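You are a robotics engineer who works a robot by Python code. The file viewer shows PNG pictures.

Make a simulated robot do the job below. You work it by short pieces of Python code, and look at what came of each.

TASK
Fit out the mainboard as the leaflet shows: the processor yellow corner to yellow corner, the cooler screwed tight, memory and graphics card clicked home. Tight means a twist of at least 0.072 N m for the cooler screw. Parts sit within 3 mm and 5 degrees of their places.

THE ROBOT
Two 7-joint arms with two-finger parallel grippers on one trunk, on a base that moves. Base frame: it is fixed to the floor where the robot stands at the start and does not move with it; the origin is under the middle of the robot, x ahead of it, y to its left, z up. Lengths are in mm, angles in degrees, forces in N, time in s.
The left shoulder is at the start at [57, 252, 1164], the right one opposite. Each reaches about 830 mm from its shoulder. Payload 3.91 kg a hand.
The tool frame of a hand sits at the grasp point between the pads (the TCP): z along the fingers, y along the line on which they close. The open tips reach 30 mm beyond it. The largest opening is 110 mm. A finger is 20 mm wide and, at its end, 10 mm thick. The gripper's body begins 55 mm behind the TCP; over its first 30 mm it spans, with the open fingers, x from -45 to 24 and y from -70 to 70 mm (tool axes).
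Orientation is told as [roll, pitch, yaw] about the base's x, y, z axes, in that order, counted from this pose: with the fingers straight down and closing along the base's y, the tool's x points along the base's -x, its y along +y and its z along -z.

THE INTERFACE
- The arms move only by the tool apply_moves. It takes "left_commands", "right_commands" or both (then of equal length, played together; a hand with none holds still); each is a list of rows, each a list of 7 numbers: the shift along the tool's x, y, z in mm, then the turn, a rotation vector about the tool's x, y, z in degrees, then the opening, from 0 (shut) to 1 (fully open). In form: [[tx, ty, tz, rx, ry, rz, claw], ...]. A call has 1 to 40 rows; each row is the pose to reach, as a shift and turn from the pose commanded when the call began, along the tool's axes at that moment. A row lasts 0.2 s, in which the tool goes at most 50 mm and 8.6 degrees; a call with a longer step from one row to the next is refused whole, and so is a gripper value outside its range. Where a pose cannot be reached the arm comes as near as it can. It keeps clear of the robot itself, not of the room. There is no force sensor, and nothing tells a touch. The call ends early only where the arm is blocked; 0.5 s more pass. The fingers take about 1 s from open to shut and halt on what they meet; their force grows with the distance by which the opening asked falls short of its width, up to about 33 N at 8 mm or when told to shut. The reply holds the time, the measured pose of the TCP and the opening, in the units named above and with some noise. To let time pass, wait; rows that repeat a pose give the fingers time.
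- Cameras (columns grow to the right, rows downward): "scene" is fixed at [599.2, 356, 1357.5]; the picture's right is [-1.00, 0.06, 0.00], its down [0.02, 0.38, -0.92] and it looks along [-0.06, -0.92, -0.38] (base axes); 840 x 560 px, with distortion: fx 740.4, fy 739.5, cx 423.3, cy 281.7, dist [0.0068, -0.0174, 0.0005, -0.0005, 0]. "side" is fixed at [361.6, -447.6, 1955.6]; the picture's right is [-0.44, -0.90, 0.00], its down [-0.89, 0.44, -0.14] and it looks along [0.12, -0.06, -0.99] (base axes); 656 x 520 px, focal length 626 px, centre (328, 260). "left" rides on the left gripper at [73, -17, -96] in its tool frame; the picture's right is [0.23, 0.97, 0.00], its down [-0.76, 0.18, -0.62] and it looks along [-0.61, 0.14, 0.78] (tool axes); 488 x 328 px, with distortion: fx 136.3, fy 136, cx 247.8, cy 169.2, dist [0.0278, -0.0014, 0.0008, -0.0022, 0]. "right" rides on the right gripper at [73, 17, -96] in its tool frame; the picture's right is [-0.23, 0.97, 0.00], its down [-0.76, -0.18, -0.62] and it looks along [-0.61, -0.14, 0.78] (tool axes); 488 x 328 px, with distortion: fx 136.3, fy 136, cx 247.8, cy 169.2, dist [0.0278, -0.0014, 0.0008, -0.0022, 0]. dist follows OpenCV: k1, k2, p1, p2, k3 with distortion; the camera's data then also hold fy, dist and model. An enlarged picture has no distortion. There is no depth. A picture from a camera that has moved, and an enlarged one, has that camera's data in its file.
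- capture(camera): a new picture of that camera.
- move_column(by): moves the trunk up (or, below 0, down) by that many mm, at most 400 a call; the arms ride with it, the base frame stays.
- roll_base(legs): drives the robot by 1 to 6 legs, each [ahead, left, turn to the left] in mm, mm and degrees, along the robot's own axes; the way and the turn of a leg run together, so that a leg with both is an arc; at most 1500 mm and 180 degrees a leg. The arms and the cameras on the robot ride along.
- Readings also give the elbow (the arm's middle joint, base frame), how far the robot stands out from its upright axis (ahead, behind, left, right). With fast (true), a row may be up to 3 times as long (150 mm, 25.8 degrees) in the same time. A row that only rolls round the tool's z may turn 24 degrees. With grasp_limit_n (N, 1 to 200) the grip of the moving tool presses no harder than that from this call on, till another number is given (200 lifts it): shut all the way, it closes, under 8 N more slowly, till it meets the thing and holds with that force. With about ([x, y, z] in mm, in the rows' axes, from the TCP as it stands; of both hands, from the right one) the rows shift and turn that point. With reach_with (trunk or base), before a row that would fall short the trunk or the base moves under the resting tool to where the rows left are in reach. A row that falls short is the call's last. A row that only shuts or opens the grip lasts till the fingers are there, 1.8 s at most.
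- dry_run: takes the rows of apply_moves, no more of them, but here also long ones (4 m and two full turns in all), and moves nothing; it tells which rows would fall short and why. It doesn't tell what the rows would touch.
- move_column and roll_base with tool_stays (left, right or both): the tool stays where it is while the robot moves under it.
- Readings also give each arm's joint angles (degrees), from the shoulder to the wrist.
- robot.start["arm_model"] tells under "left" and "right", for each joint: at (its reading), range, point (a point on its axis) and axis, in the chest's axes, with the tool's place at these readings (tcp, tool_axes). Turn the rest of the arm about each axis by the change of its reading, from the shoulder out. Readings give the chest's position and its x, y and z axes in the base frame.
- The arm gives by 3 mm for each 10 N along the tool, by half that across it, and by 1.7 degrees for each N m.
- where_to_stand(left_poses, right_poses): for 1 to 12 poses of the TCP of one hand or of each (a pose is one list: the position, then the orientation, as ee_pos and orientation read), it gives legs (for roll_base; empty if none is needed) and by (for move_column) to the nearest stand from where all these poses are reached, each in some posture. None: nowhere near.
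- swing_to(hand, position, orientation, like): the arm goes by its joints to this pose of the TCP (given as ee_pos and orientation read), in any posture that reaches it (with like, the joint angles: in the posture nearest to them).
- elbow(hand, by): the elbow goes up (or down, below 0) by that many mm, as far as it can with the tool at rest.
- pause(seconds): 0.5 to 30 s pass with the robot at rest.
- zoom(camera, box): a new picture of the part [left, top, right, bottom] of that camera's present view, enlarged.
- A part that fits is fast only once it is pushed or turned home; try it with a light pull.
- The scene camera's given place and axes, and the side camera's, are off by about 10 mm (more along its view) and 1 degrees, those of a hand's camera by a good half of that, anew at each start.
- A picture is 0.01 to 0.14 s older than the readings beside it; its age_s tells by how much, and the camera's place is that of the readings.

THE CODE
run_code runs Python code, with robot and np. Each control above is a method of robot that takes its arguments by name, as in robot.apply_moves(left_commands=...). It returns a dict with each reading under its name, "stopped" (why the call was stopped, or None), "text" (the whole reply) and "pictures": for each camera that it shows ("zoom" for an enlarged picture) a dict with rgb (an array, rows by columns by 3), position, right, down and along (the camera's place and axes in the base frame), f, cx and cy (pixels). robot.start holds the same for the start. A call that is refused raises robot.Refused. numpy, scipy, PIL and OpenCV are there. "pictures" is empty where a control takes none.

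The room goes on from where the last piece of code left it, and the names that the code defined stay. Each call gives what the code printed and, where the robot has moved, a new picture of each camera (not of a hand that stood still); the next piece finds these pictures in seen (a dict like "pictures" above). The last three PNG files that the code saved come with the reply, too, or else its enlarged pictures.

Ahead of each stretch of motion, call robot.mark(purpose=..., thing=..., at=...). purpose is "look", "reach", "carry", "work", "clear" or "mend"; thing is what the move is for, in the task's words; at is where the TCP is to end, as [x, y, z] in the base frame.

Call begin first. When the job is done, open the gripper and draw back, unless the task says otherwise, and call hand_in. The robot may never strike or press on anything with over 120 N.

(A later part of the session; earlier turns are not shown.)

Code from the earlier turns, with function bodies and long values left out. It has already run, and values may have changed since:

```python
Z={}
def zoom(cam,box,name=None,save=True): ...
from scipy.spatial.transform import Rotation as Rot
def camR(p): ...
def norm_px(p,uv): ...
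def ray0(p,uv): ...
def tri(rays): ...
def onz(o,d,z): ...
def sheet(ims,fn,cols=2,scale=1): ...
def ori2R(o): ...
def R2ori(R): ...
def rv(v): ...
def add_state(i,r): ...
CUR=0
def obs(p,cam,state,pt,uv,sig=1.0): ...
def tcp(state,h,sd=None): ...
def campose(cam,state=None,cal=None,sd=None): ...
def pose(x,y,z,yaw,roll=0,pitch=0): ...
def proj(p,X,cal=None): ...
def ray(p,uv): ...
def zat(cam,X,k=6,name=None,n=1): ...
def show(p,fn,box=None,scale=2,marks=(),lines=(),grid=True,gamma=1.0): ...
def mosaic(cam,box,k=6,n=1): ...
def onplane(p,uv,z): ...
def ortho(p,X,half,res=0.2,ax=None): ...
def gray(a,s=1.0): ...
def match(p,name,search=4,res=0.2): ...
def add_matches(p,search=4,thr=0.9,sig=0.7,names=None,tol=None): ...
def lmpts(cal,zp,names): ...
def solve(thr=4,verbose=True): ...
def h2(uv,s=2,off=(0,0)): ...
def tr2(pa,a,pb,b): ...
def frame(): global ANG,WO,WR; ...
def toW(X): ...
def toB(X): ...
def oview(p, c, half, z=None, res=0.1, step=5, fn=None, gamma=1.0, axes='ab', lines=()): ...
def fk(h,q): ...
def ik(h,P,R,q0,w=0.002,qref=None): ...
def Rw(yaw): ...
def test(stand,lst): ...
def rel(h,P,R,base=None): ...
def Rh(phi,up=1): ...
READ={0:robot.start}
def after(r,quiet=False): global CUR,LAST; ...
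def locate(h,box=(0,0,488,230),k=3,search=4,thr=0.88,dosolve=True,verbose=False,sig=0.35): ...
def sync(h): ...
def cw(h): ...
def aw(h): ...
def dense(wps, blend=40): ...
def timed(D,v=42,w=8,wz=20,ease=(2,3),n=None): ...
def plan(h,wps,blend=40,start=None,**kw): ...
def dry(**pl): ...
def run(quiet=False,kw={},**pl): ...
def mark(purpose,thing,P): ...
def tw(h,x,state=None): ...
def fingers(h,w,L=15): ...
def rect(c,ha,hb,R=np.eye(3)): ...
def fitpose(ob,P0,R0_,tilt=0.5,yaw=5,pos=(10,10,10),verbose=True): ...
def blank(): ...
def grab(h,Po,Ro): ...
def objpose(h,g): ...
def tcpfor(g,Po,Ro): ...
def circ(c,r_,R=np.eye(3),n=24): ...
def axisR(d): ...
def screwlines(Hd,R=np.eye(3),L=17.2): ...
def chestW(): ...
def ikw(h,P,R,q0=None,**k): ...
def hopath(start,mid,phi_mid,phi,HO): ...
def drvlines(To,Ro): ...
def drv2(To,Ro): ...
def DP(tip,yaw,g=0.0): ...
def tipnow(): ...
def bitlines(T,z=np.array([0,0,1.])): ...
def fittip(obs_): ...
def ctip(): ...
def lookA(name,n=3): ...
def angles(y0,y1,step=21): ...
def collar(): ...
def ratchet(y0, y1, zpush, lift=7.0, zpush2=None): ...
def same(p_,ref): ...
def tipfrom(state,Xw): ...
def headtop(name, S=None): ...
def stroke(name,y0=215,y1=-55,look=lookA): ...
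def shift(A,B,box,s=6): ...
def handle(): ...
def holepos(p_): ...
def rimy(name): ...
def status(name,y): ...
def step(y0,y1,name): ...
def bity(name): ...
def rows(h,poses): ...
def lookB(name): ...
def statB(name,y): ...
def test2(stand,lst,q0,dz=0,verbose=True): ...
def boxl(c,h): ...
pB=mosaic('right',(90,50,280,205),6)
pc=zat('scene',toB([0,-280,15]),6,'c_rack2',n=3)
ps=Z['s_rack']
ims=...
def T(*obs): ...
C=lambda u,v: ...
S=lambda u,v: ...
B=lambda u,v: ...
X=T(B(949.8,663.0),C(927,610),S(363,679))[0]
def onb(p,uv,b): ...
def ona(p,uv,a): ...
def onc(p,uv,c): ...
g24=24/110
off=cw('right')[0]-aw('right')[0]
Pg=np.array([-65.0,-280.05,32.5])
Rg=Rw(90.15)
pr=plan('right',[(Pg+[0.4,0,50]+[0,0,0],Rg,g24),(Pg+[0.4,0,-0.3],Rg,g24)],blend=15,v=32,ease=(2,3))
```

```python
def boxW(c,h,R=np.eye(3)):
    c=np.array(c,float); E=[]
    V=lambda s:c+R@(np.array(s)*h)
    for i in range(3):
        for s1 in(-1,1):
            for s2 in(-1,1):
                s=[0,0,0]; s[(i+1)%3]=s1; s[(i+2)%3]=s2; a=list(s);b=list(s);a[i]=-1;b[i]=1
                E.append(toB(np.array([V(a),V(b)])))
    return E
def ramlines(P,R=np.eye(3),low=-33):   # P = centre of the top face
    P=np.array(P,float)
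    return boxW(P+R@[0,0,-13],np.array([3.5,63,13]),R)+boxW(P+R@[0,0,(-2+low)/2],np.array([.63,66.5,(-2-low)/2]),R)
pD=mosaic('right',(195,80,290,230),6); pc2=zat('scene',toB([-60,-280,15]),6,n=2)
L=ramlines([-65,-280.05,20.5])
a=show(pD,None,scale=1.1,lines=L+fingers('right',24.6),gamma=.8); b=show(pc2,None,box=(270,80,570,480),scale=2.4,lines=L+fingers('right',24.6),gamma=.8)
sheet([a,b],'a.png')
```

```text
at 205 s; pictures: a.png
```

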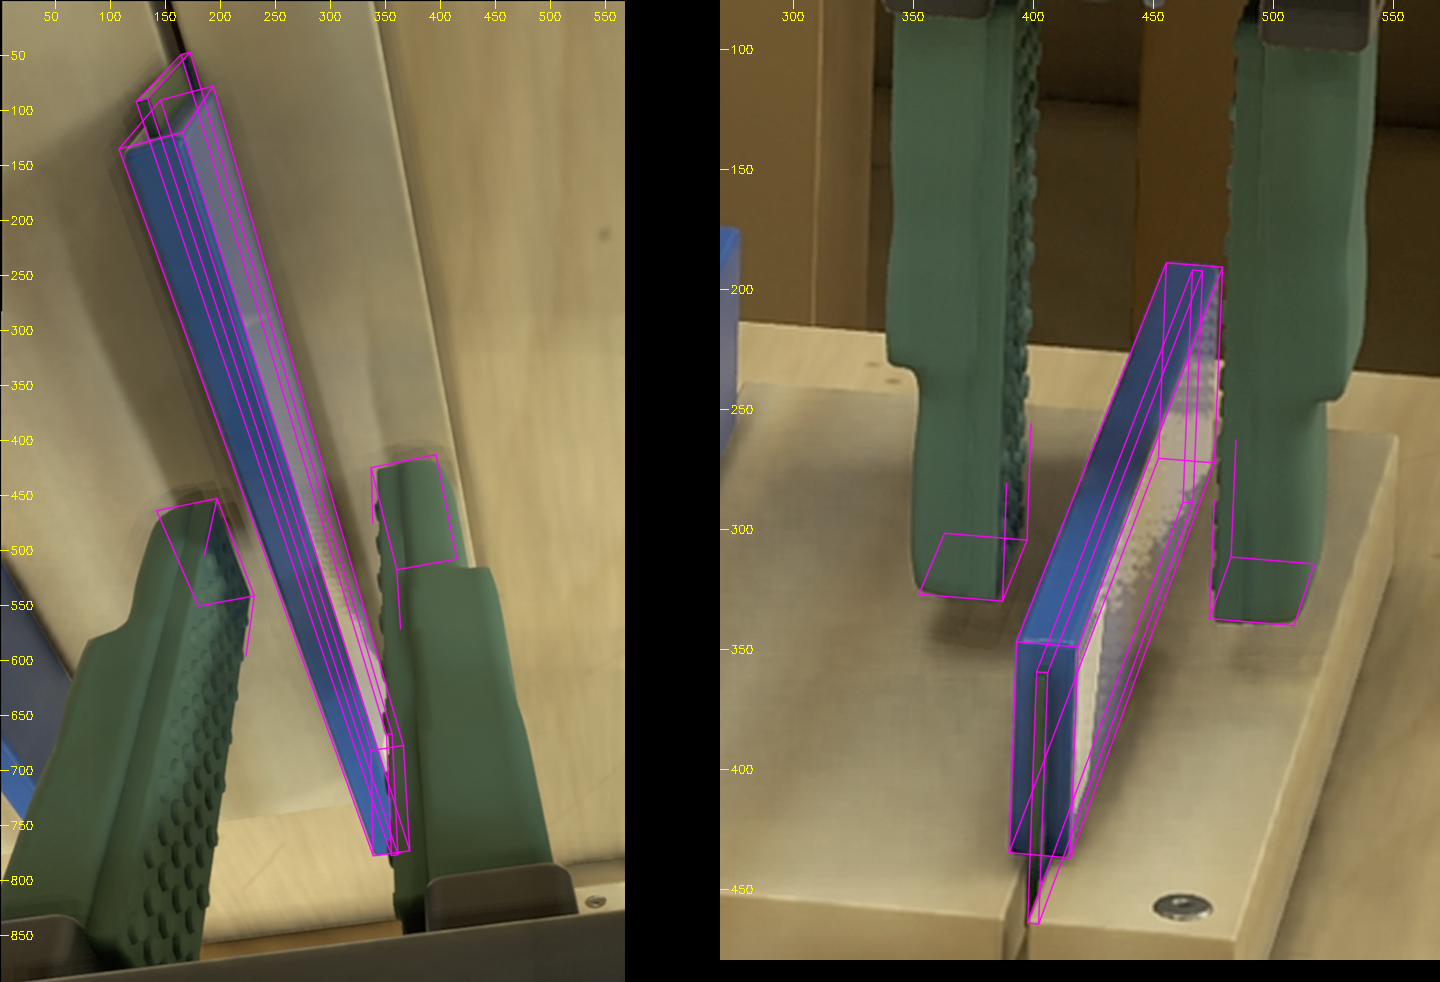

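```python
P,R=cw('right')
r=run(right=[(P,R,0.0)],kw=dict(grasp_limit_n=200))
p=locate('right',(20,0,400,230),3)
pD=mosaic('right',(195,80,290,230),6); pc2=zat('scene',toB([-60,-280,15]),6,n=2); Z['ram1_grip']=pD
a=show(pD,None,scale=1.1,lines=L,gamma=.8); b=show(pc2,None,box=(270,80,570,480),scale=2.4,lines=L,gamma=.8)
sheet([a,b],'a.png')
```

```text
right 1 rows; W [ -64.74 -278.81   32.84] ori [ 0.   -0.1  90.11] minus cmd [-0.16  1.26  0.64] [ 0.1   0.   -0.04] w 6.0 q [109.0, 64.0, -93.0, 124.0, 83.0, -84.0, -30.0] t 206.1
right 6 marks; TCP W [ -64.81 -279.58   33.4 ] ori [ 0.06 -0.15 90.12]  corr [-0.31 -0.69  0.55  0.07  0.04  0.01]
at 206 s; pictures: scene, right, side, a.png
```

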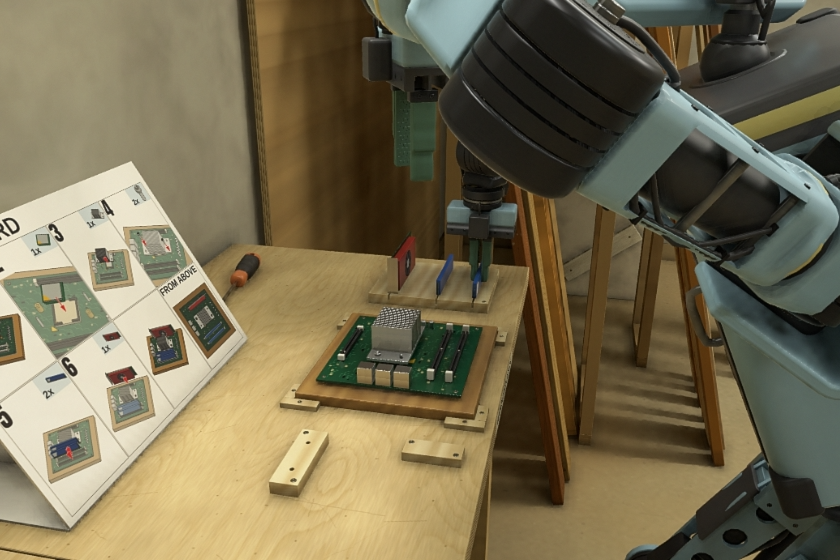

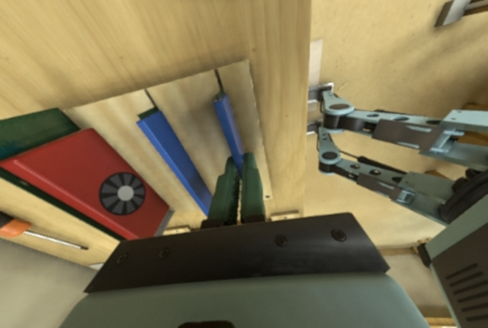

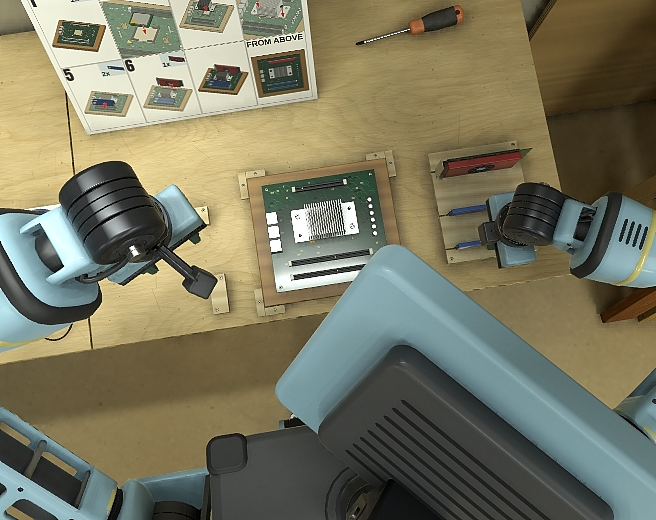

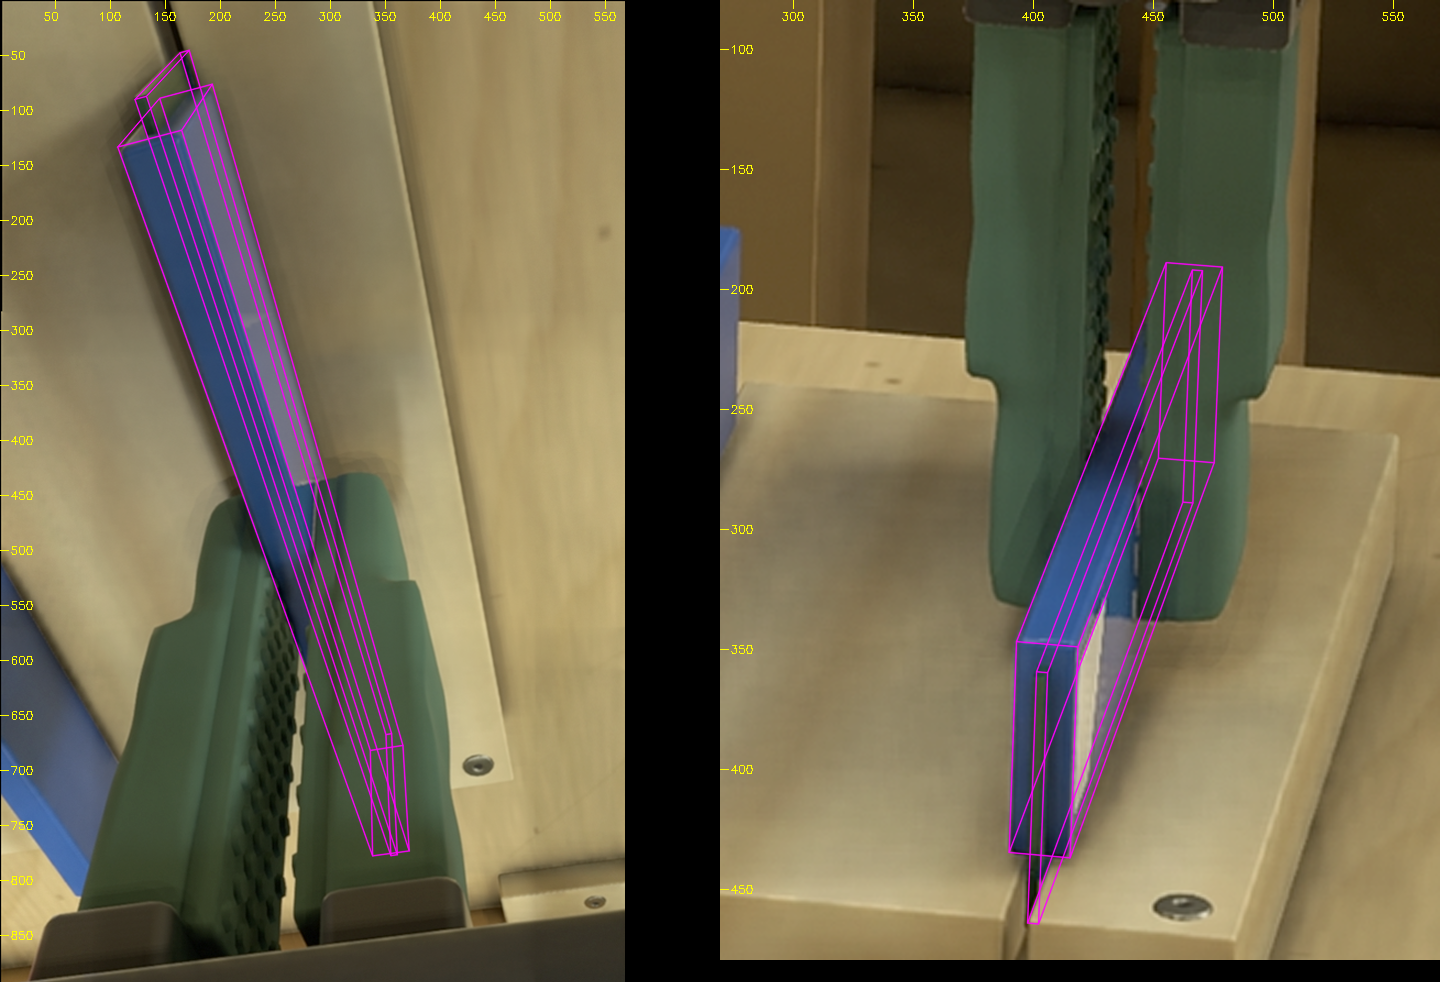

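```python
G1=grab('right',np.array([-65,-280.05,20.5]),np.eye(3)); print(G1[0])
pcs=zat('scene',toB([-62,0,7]),6,'c_slots',n=4)
pss=zat('side',toB([-62,0,7]),6,'s_slots',n=4)
show(pcs,'a.png',box=(220,60,660,520),scale=2.4,gamma=.6)
oview(pss,(-62,0,7),(80,25),res=.1,step=5,gamma=.6,fn='b.png')
print([ (k,v['cam'],v['state']) for k,v in Z.items() if isinstance(v,dict) and 'cam' in v])
```

```text
[ 0.51  0.18 12.9 ]
[('s_board', 'side', 0), ('c_board', 'scene', 0), ('c_cooler', 'scene', 0), ('c_rack', 'scene', 0), ('s_rack', 'side', 0), ('s_cooler', 'side', 0), ('c_cpu', 'scene', 0), ('s_cpu', 'side', 0), ('s_drv', 'side', 0), ('l56', 'side', 0), ('lfin', 'side', 0), ('l4', 'side', 0), ('r0_board', 'right', 0), ('r0_rack', 'right', 0), ('l0_board', 'left', 0), ('c_lg', 'scene', 0), ('c_rg', 'scene', 0), ('s_lg', 'side', 0), ('r0_fa', 'right', 0), ('r0_fb', 'right', 0), ('l0_fa', 'left', 0), ('l0_fb', 'left', 0), ('s_sock', 'side', 0), ('c_sock', 'scene', 0), ('l2', 'left', 2), ('c2', 'scene', 2), ('l3', 'left', 3), ('c3', 'scene', 3), ('c4', 'scene', 4), ('c5', 'scene', 5), ('l5', 'left', 5), ('c6', 'scene', 6), ('l6', 'left', 6), ('c7', 'scene', 8), ('l7', 'left', 8), ('c8', 'scene', 9), ('l8', 'left', 9), ('c9', 'scene', 11), ('l9', 'left', 11), ('c10', 'scene', 12), ('c11', 'scene', 14), ('l11', 'left', 14), ('c12', 'scene', 15), ('l12', 'left', 15), ('c13', 'scene', 17), ('l13', 'left', 17), ('c14', 'scene', 18), ('l14', 'left', 18), ('c15', 'scene', 19), ('l15', 'left', 19), ('c16', 'scene', 20), ('c17', 'scene', 21), ('c18', 'scene', 22), ('c19', 'scene', 23), ('c20', 'scene', 24), ('c21', 'scene', 25), ('l21', 'left', 25), ('c22', 'scene', 27), ('l22', 'left', 27), ('l23', 'left', 28), ('l24', 'left', 29), ('r_drv', 'right', 29), ('r25', 'right', 31), ('c25', 'scene',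 31), ('r26', 'right', 33), ('c26', 'scene', 33), ('l27', 'left', 35), ('c27a', 'scene', 35), ('c27b', 'scene', 35), ('l27b', 'left', 35), ('l28', 'left', 36), ('c28', 'scene', 36), ('l29', 'left', 38), ('c29a', 'scene', 38), ('c29b', 'scene', 38), ('l30', 'left', 39), ('c30', 'scene', 39), ('r30', 'right', 39), ('c31', 'scene', 40), ('c32', 'scene', 41), ('c33', 'scene', 42), ('c34_0', 'scene', 43), ('c34_1', 'scene', 45), ('c35', 'scene', 46), ('c36', 'scene', 47), ('c37', 'scene', 48), ('c38', 'scene', 49), ('c39', 'scene', 50), ('c40', 'scene', 51), ('c41', 'scene', 52), ('c42', 'scene', 53), ('c43', 'scene', 54), ('c44', 'scene', 55), ('c45', 'scene', 56), ('c46', 'scene', 57), ('c47', 'scene', 58), ('c48', 'scene', 59), ('c49', 'scene', 60), ('l49', 'left', 60), ('c50', 'scene', 61), ('l50', 'left', 61), ('c51', 'scene', 62), ('c52', 'scene', 63), ('c53', 'scene', 64), ('c54', 'scene', 65), ('c55', 'scene', 66), ('c56', 'scene', 67), ('l57', 'left', 68), ('r57', 'right', 68), ('r58', 'right', 69), ('r59', 'right', 70), ('r60', 'right', 71), ('r61', 'right', 73), ('r62', 'right', 75), ('r63', 'right', 77), ('r65', 'right', 78), ('r66', 'right', 79), ('r67_15', 'right', 80), ('r67_-20', 'right', 81), ('r67_-55', 'right', 82), ('c70', 'scene', 84), ('r70', 'right', 84), ('c_sd', 'scene', 89), ('s_sd', 'side', 89), ('r_rack0', 'right', 91), ('r_rack1', 'right', 92), ('c_rack2', 'scene', 92), ('ram1_grip', 'right', 94), ('c_slots', 'scene', 94), ('s_slots', 'side', 94)]
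at 206 s; pictures: a.png, b.png
```

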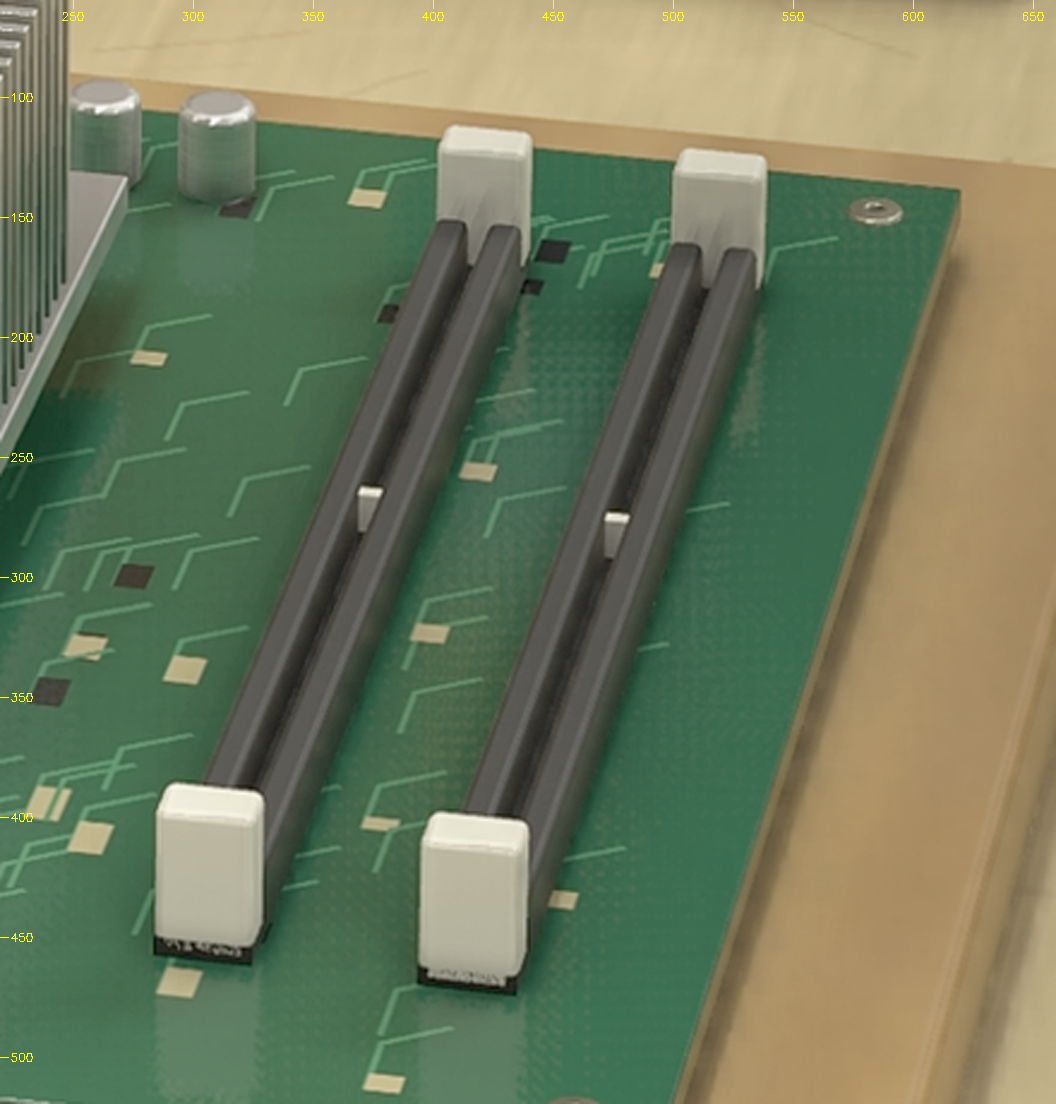

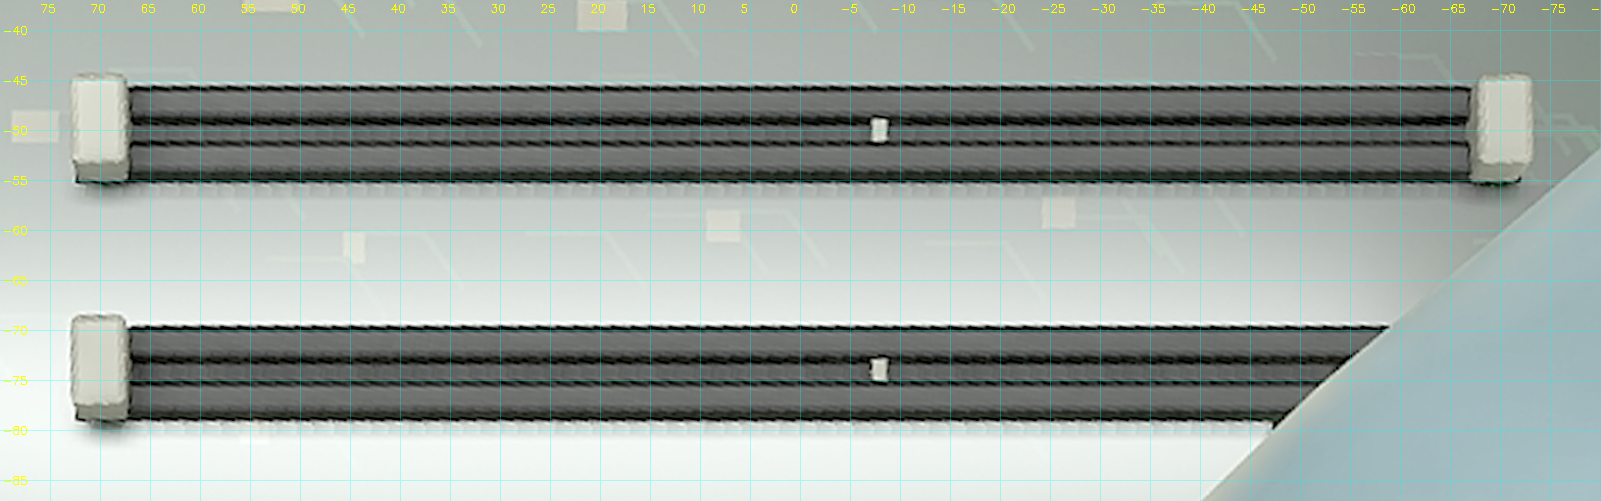

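```python
Pt,Rt=tcpfor(G1,np.array([-50,0,56.]),np.eye(3)); print(Pt,R2ori(Rt))
P,R=cw('right')
mark('carry','memory',Pt+[0,0,-22])
Rc_=Rw(90.12)
pr=plan('right',[(P+[0,0,55],R,0),(Pt+[0,0,19],Rc_,0),(Pt+[0,-0.3,0],Rc_,0)],blend=25,v=38,ease=(3,4)); print(len(pr))
for x in pr: print(np.round(x[0],1))
dry(right=pr)
```

```text
[-49.81   0.47  68.9 ] [ 0.06 -0.15 90.12]
13
[ -64.6 -280.1   41.1]
[ -64.6 -280.1   58.9]
[ -64.1 -271.5   82.9]
[ -62.3 -236.9   87.3]
[ -60.4 -201.4   87.4]
[ -58.6 -165.9   87.5]
[ -56.7 -130.4   87.6]
[-54.8 -94.9  87.7]
[-53.  -59.4  87.8]
[-51.5 -31.   87.8]
[-50.4  -9.9  85.7]
[-49.8  -0.4  76. ]
[-49.8   0.2  68.9]
dry: every row is in reach
at 206 s; pictures: scene, side
```

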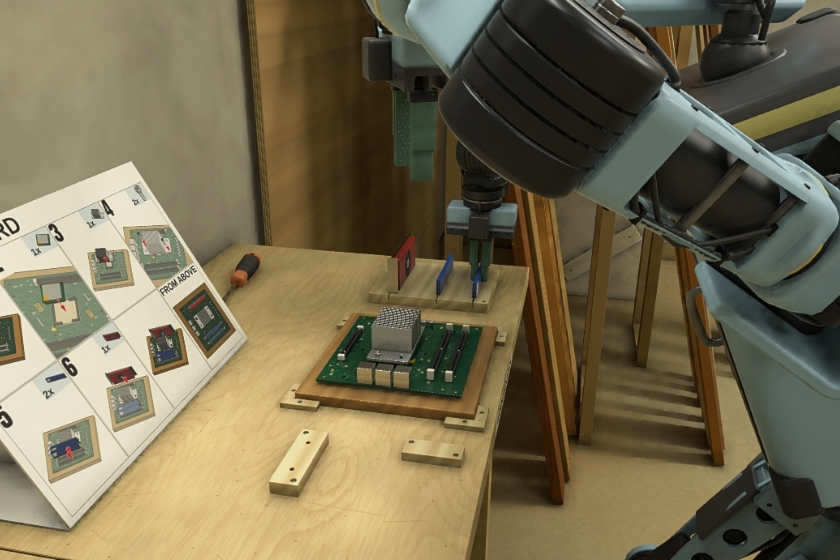

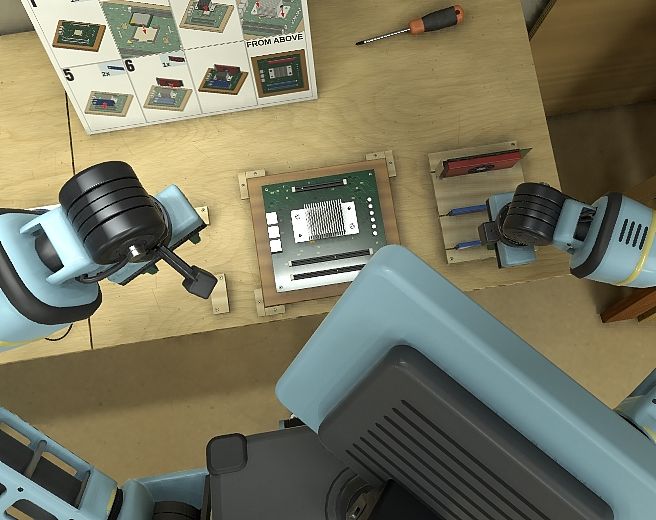

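```python
r=run(right=pr)
p=locate('right',(60,0,488,220),3)
Po,Ro=objpose('right',G1); print(Po,np.degrees(Rot.from_matrix(Ro).as_rotvec()))
def slotlines(a):
    out=[toB(np.array([[a+s,-67,7],[a+s,67,7]])) for s in(-1.1,1.1)]
    for sb in(-1,1): out.append(rect([a,sb*69.7,15.3],4.7,2.7))
    return out
L=ramlines(Po,Ro)
pD=mosaic('right',(195,80,290,230),6); pc2=zat('scene',toB([-55,0,25]),6,n=3); Z['ram1_h']=pD; Z['ram1_hc']=pc2
a=show(pD,None,scale=1.1,lines=L+slotlines(-50)+slotlines(-74),gamma=.8); b=show(pc2,None,box=(250,40,550,540),scale=2,lines=L+slotlines(-50),gamma=.7)
sheet([a,b],'a.png')
a=show(pD,None,scale=1.1,gamma=.8); b=show(pc2,None,box=(250,40,550,540),scale=2,gamma=.7)
sheet([a,b],'b.png')
```

```text
right 13 rows; W [-49.86   0.71  68.05] ori [-0.   -0.2  90.01] minus cmd [-0.05  0.54 -0.85] [ 0.2   0.   -0.11] w 6.0 q [113.0, 16.0, -90.0, 105.0, 88.0, -89.0, -1.0] t 209.1
right 16 marks; TCP W [-49.51   0.47  69.3 ] ori [ 0.06 -0.2  90.09]  corr [ 0.25 -0.33  1.19  0.02  0.06  0.08]
[-49.7    0.01  56.4 ] [ 0.04  0.   -0.03]
at 209 s; pictures: scene, right, side, a.png, b.png
```

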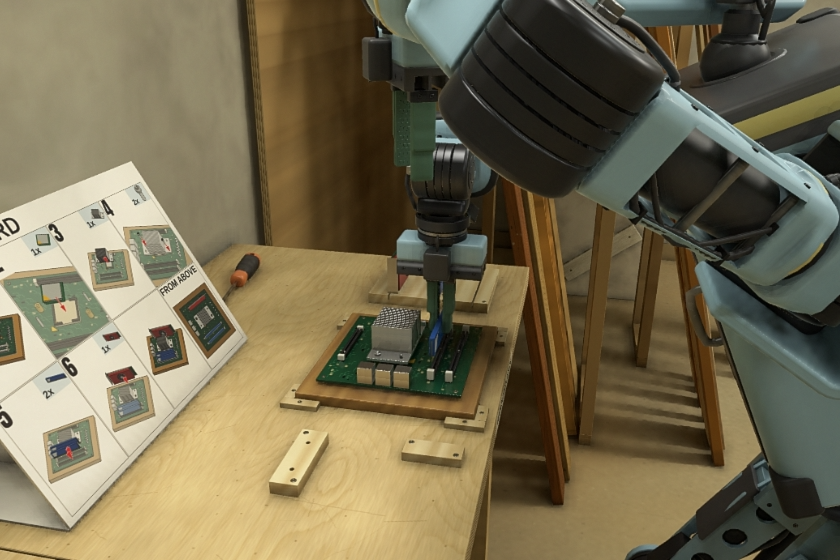

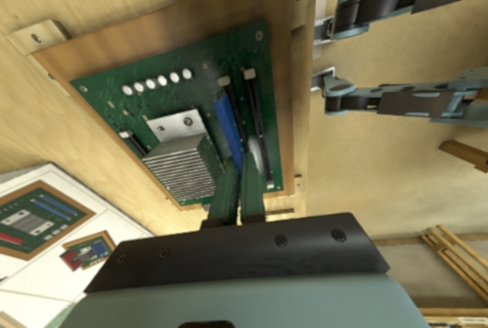

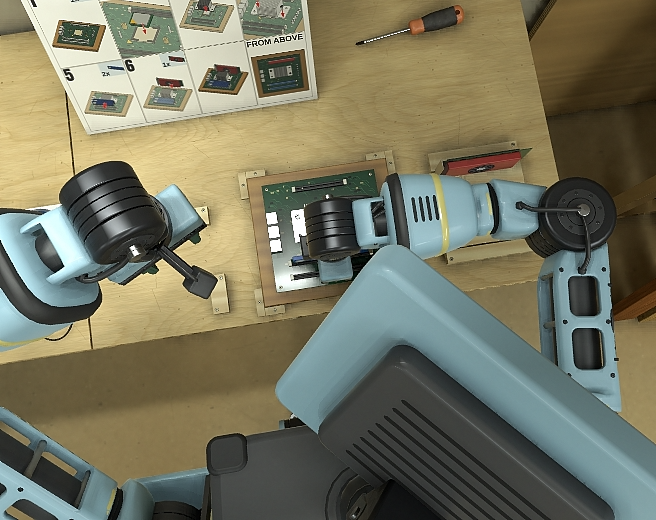

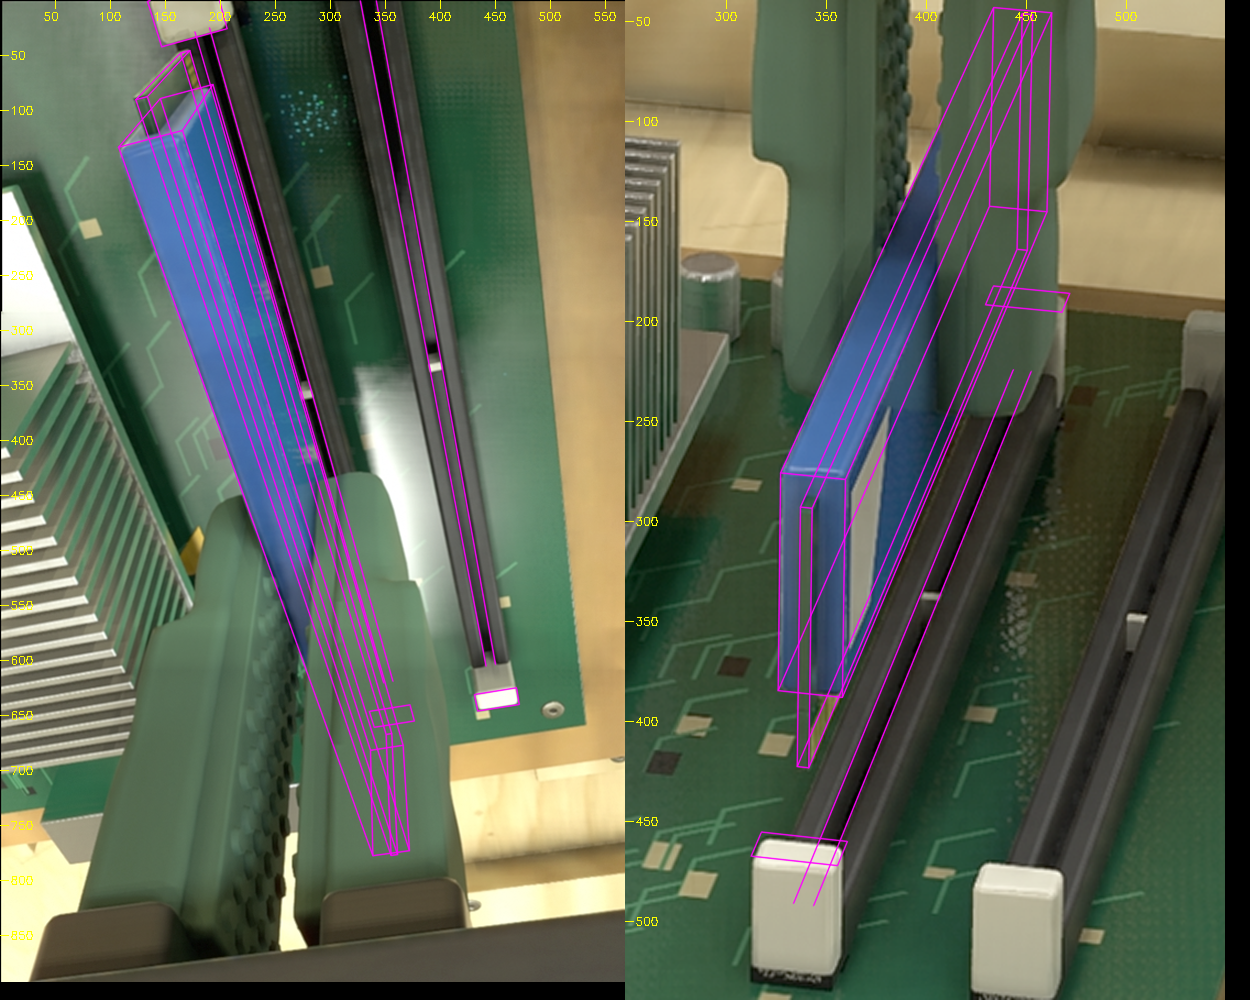

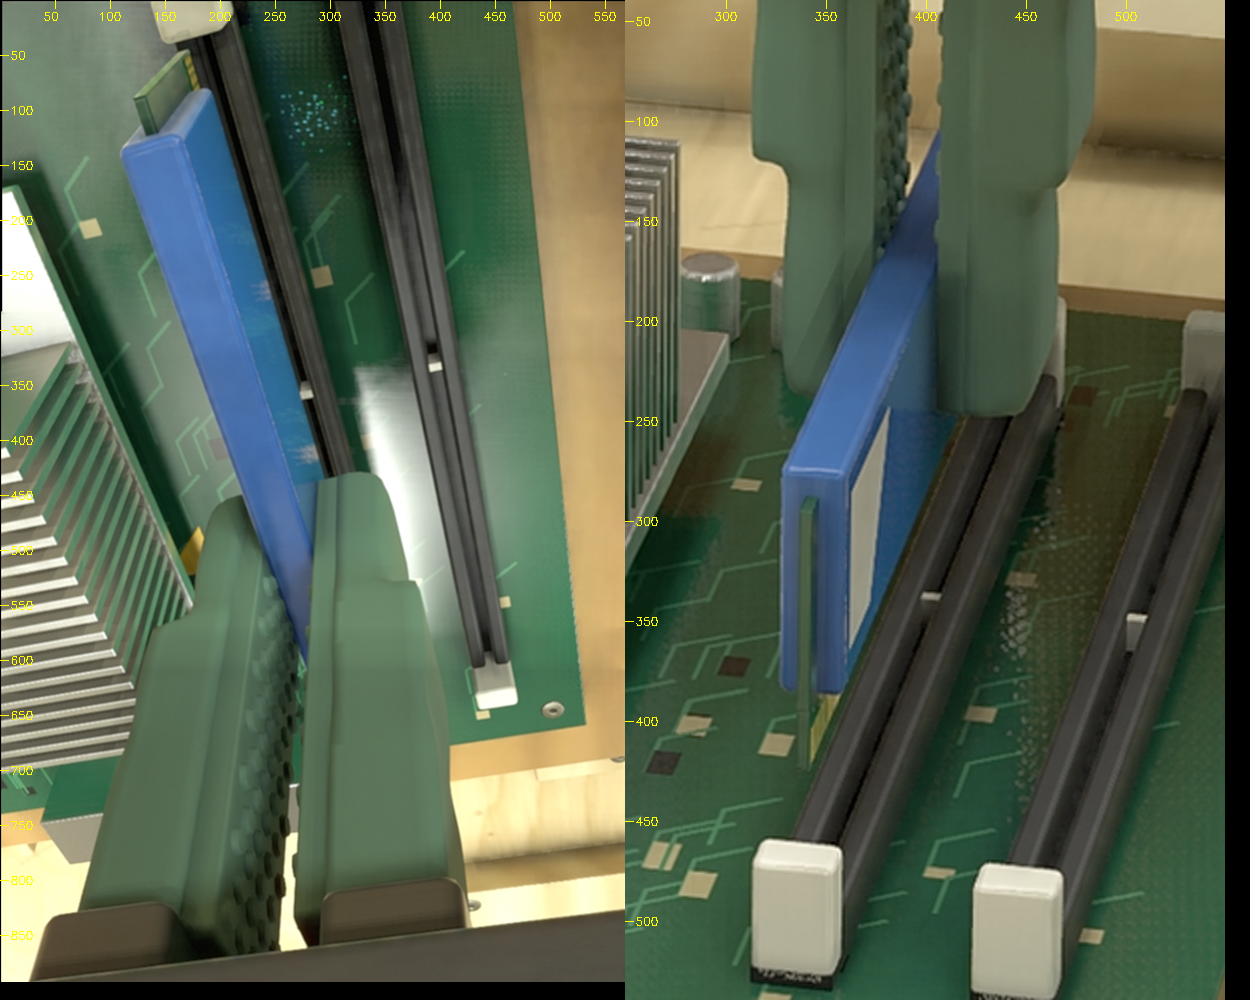

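```python
P,R=cw('right')
P1=P+[-0.2,0,-14.8]
mark('carry','memory',P1)
pr=plan('right',[(P1,R,0)],v=6,ease=(1,2)); print(len(pr))
r=run(right=pr)
def chk(G,a0,tag,lines=True,boxh=(195,62,290,200)):
    p=locate('right',(60,0,488,220),3)
    Po,Ro=objpose('right',G); print('obj',Po,np.degrees(Rot.from_matrix(Ro).as_rotvec()),' cmd-actual',cw('right')[0]-aw('right')[0])
    L=ramlines(Po,Ro)
    pD=mosaic('right',boxh,6); pc2=zat('scene',toB([a0-5,0,25]),6,n=3); Z[tag]=pD; Z[tag+'c']=pc2
    u,v=proj(pc2,toB([a0,66,15]))
    bx=(u-70,max(0,min(v+60,560)-250),u+90,min(v+60,560))
    a=show(pD,None,box=(60,0,360,400),scale=2.5,lines=L,gamma=.8); b=show(pc2,None,box=bx,scale=4,lines=L,gamma=.7)
    sheet([a,b],'a.png')
    a=show(pD,None,box=(60,0,360,400),scale=2.5,gamma=.7); b=show(pc2,None,box=bx,scale=4,gamma=.6)
    sheet([a,b],'b.png')
chk(G1,-50,'r1a')
```

```text
4
right 4 rows; W [-49.58  -0.15  56.71] ori [-0.1  -0.1  90.12] minus cmd [ 0.42 -0.32  2.55] [ 0.1  -0.1  -0.01] w 6.0 q [112.0, 16.0, -91.0, 105.0, 86.0, -88.0, -1.0] t 210.0
right 15 marks; TCP W [-49.5    0.43  57.13] ori [-0.11 -0.15 90.11]  corr [ 0.24  0.52  0.38  0.04 -0.03 -0.01]
obj [-49.65  -0.05  44.22] [-0.   -0.17 -0.01]  cmd-actual [-0.5  -0.24 -2.93]
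at 210 s; pictures: scene, right, side, a.png, b.png
```

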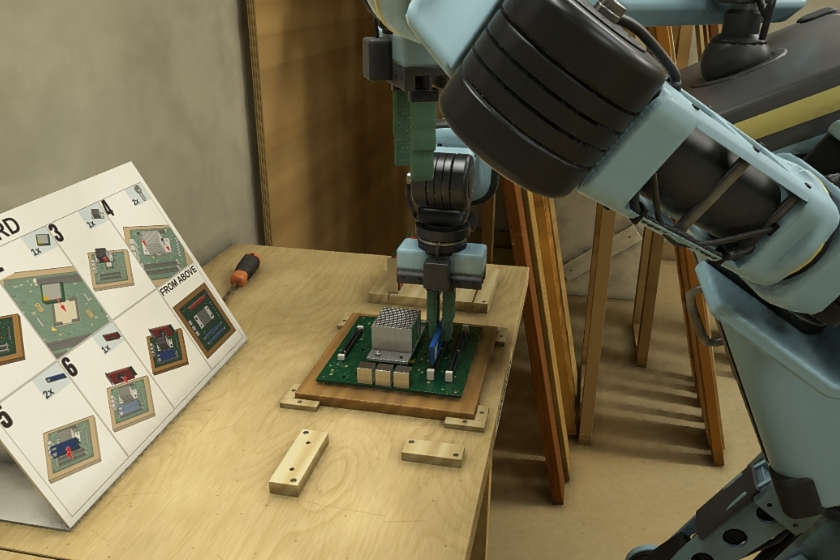

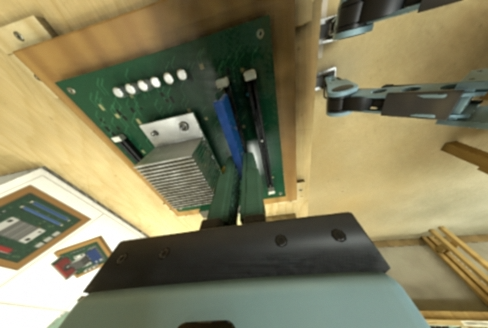

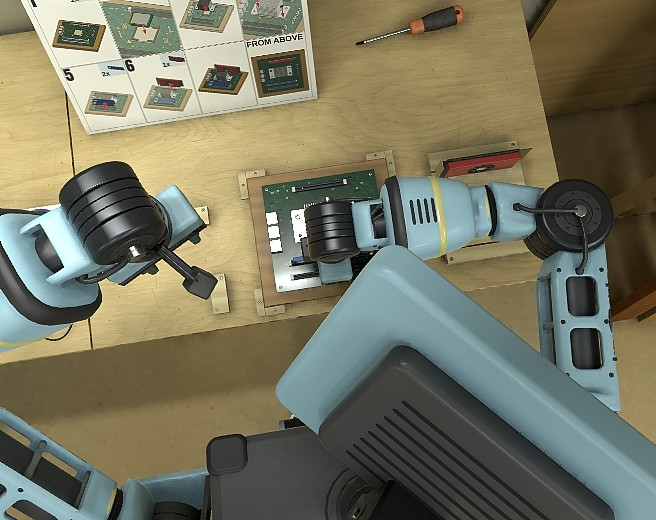

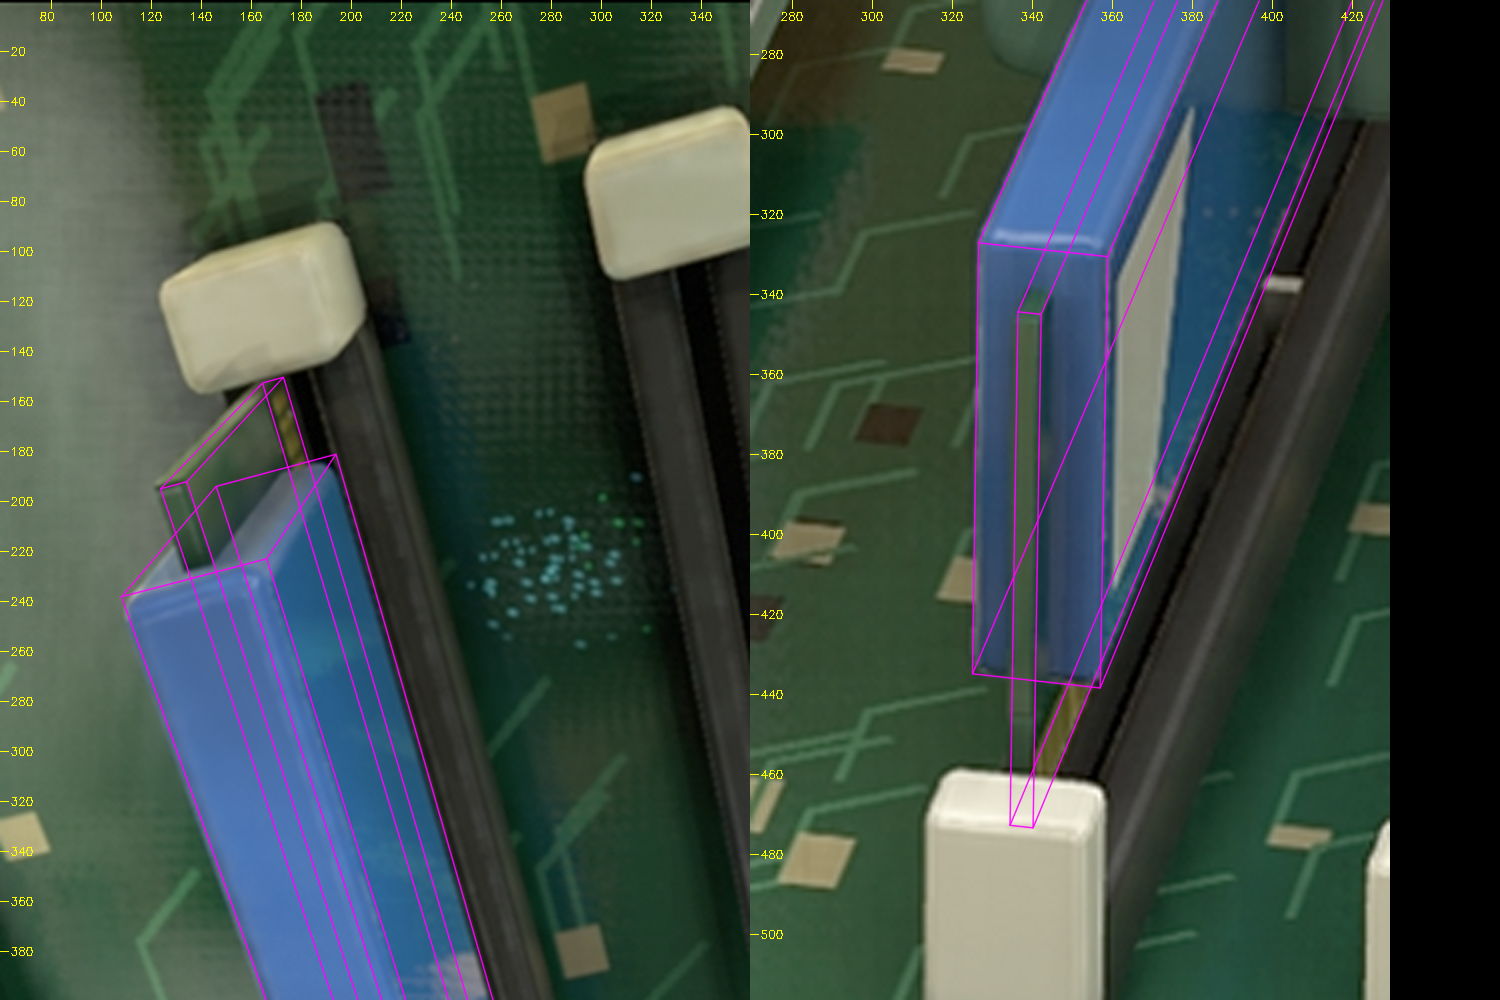

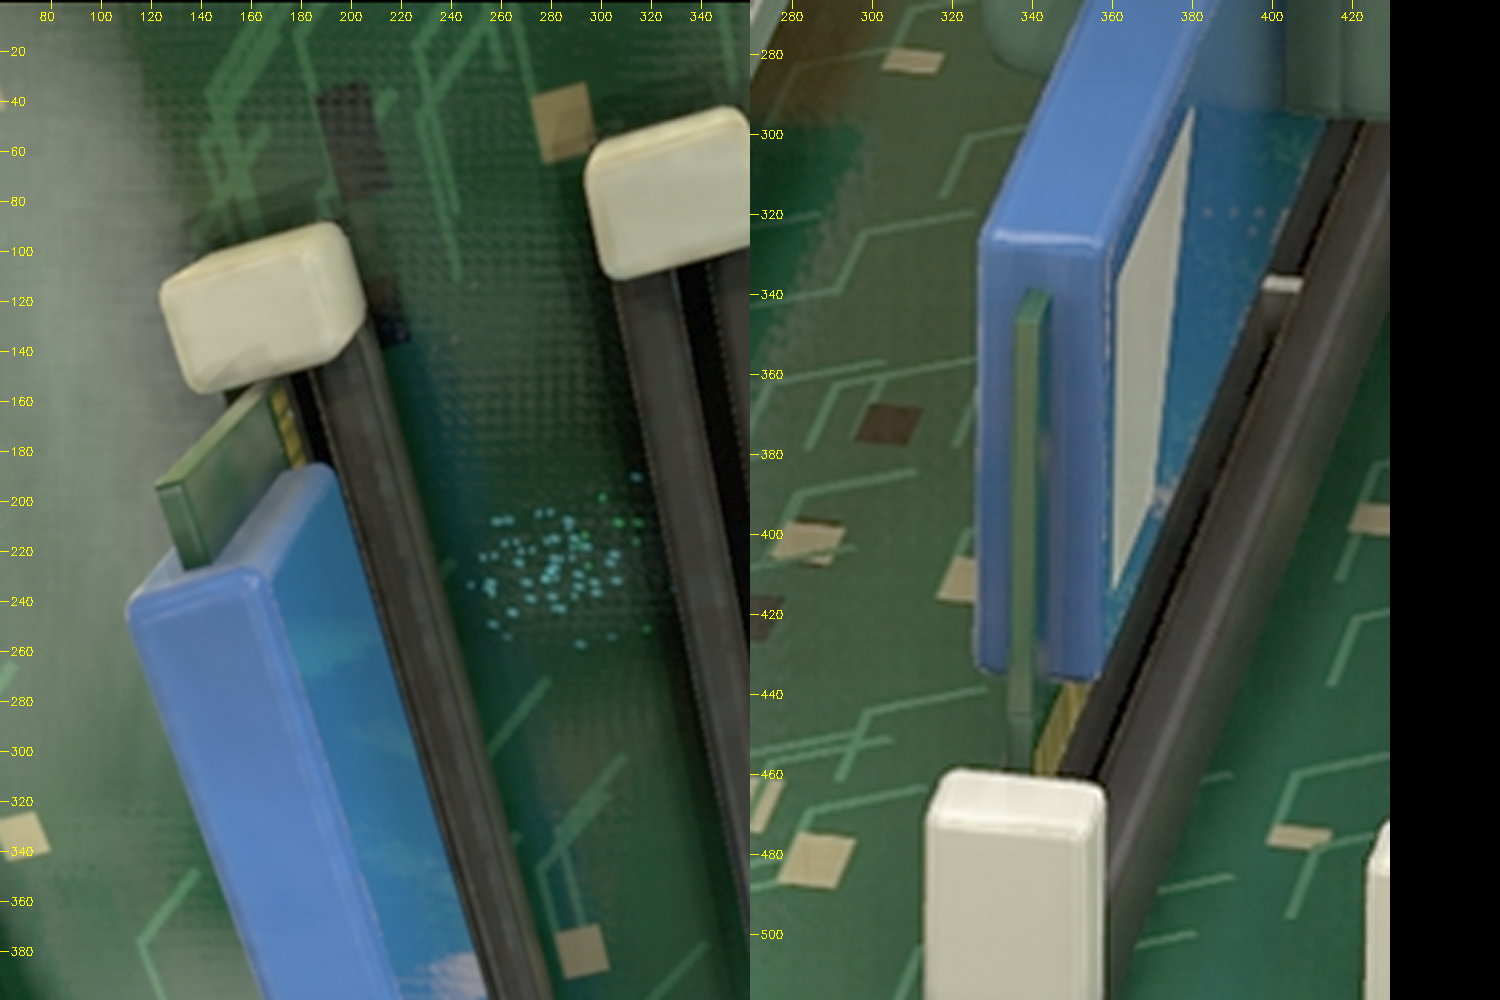

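```python
for k in range(CUR-3,CUR+1): print(k,READ[k]['t'],READ[k]['chest position'],READ[k]['right_joint angles'],READ[k]['right_ee_pos'])
v=[]
for i in range(5):
    r=robot.capture(camera='right'); v.append(r['right_ee_pos']); 
print(r['t'],toW(np.mean(v,0)),np.std(v,0),r['right_joint angles'],r['chest position'])
print(cw('right')[0])
```

```text
93 205.3 [128.6, -396.7, 1166.7] [108.8, 64.2, -92.9, 123.8, 83.4, -84.5, -29.9] [393.3, -781.1, 916.6]
94 206.1 [128.6, -396.6, 1166.7] [108.8, 64.2, -92.9, 123.9, 83.3, -84.5, -29.9] [393.3, -780.8, 916.3]
95 209.1 [128.6, -396.8, 1167.0] [112.7, 16.0, -90.5, 104.7, 87.9, -89.3, -1.2] [491.6, -518.7, 951.5]
96 210.0 [128.2, -396.6, 1167.1] [111.5, 16.0, -91.4, 104.6, 86.3, -88.4, -1.3] [491.6, -519.6, 940.1]
Traceback (most recent call last):
  File "code121", line 5, in <module>
    r=robot.capture(camera='right'); v.append(r['right_ee_pos']);
                                              ~^^^^^^^^^^^^^^^^
KeyError: 'right_ee_pos'
at 210 s; pictures: none, as the robot has not moved
```

```python
P,R=cw('right')
P1=P+[-0.3,0,-4.3]
mark('carry','memory',P1)
r=run(right=[(P+[-0.3,0,-1.0],R,0),(P+[-0.3,0,-2.7],R,0),(P1,R,0)])
chk(G1,-50,'r1b')
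```

```text
right 3 rows; W [-50.     1.19  53.64] ori [-0.2  -0.1  90.11] minus cmd [0.3  1.01 3.75] [ 0.1  -0.2  -0.01] w 6.0 q [111.0, 16.0, -92.0, 105.0, 86.0, -88.0, -1.0] t 211.0
right 15 marks; TCP W [-50.2    0.45  53.75] ori [-0.21 -0.22 90.1 ]  corr [-0.42 -0.65  0.12  0.12 -0.04 -0.02]
obj [-50.33  -0.01  40.85] [ 0.07 -0.26 -0.02]  cmd-actual [-0.1  -0.27 -3.87]
at 211 s; pictures: scene, right, side, a.png, b.png
```

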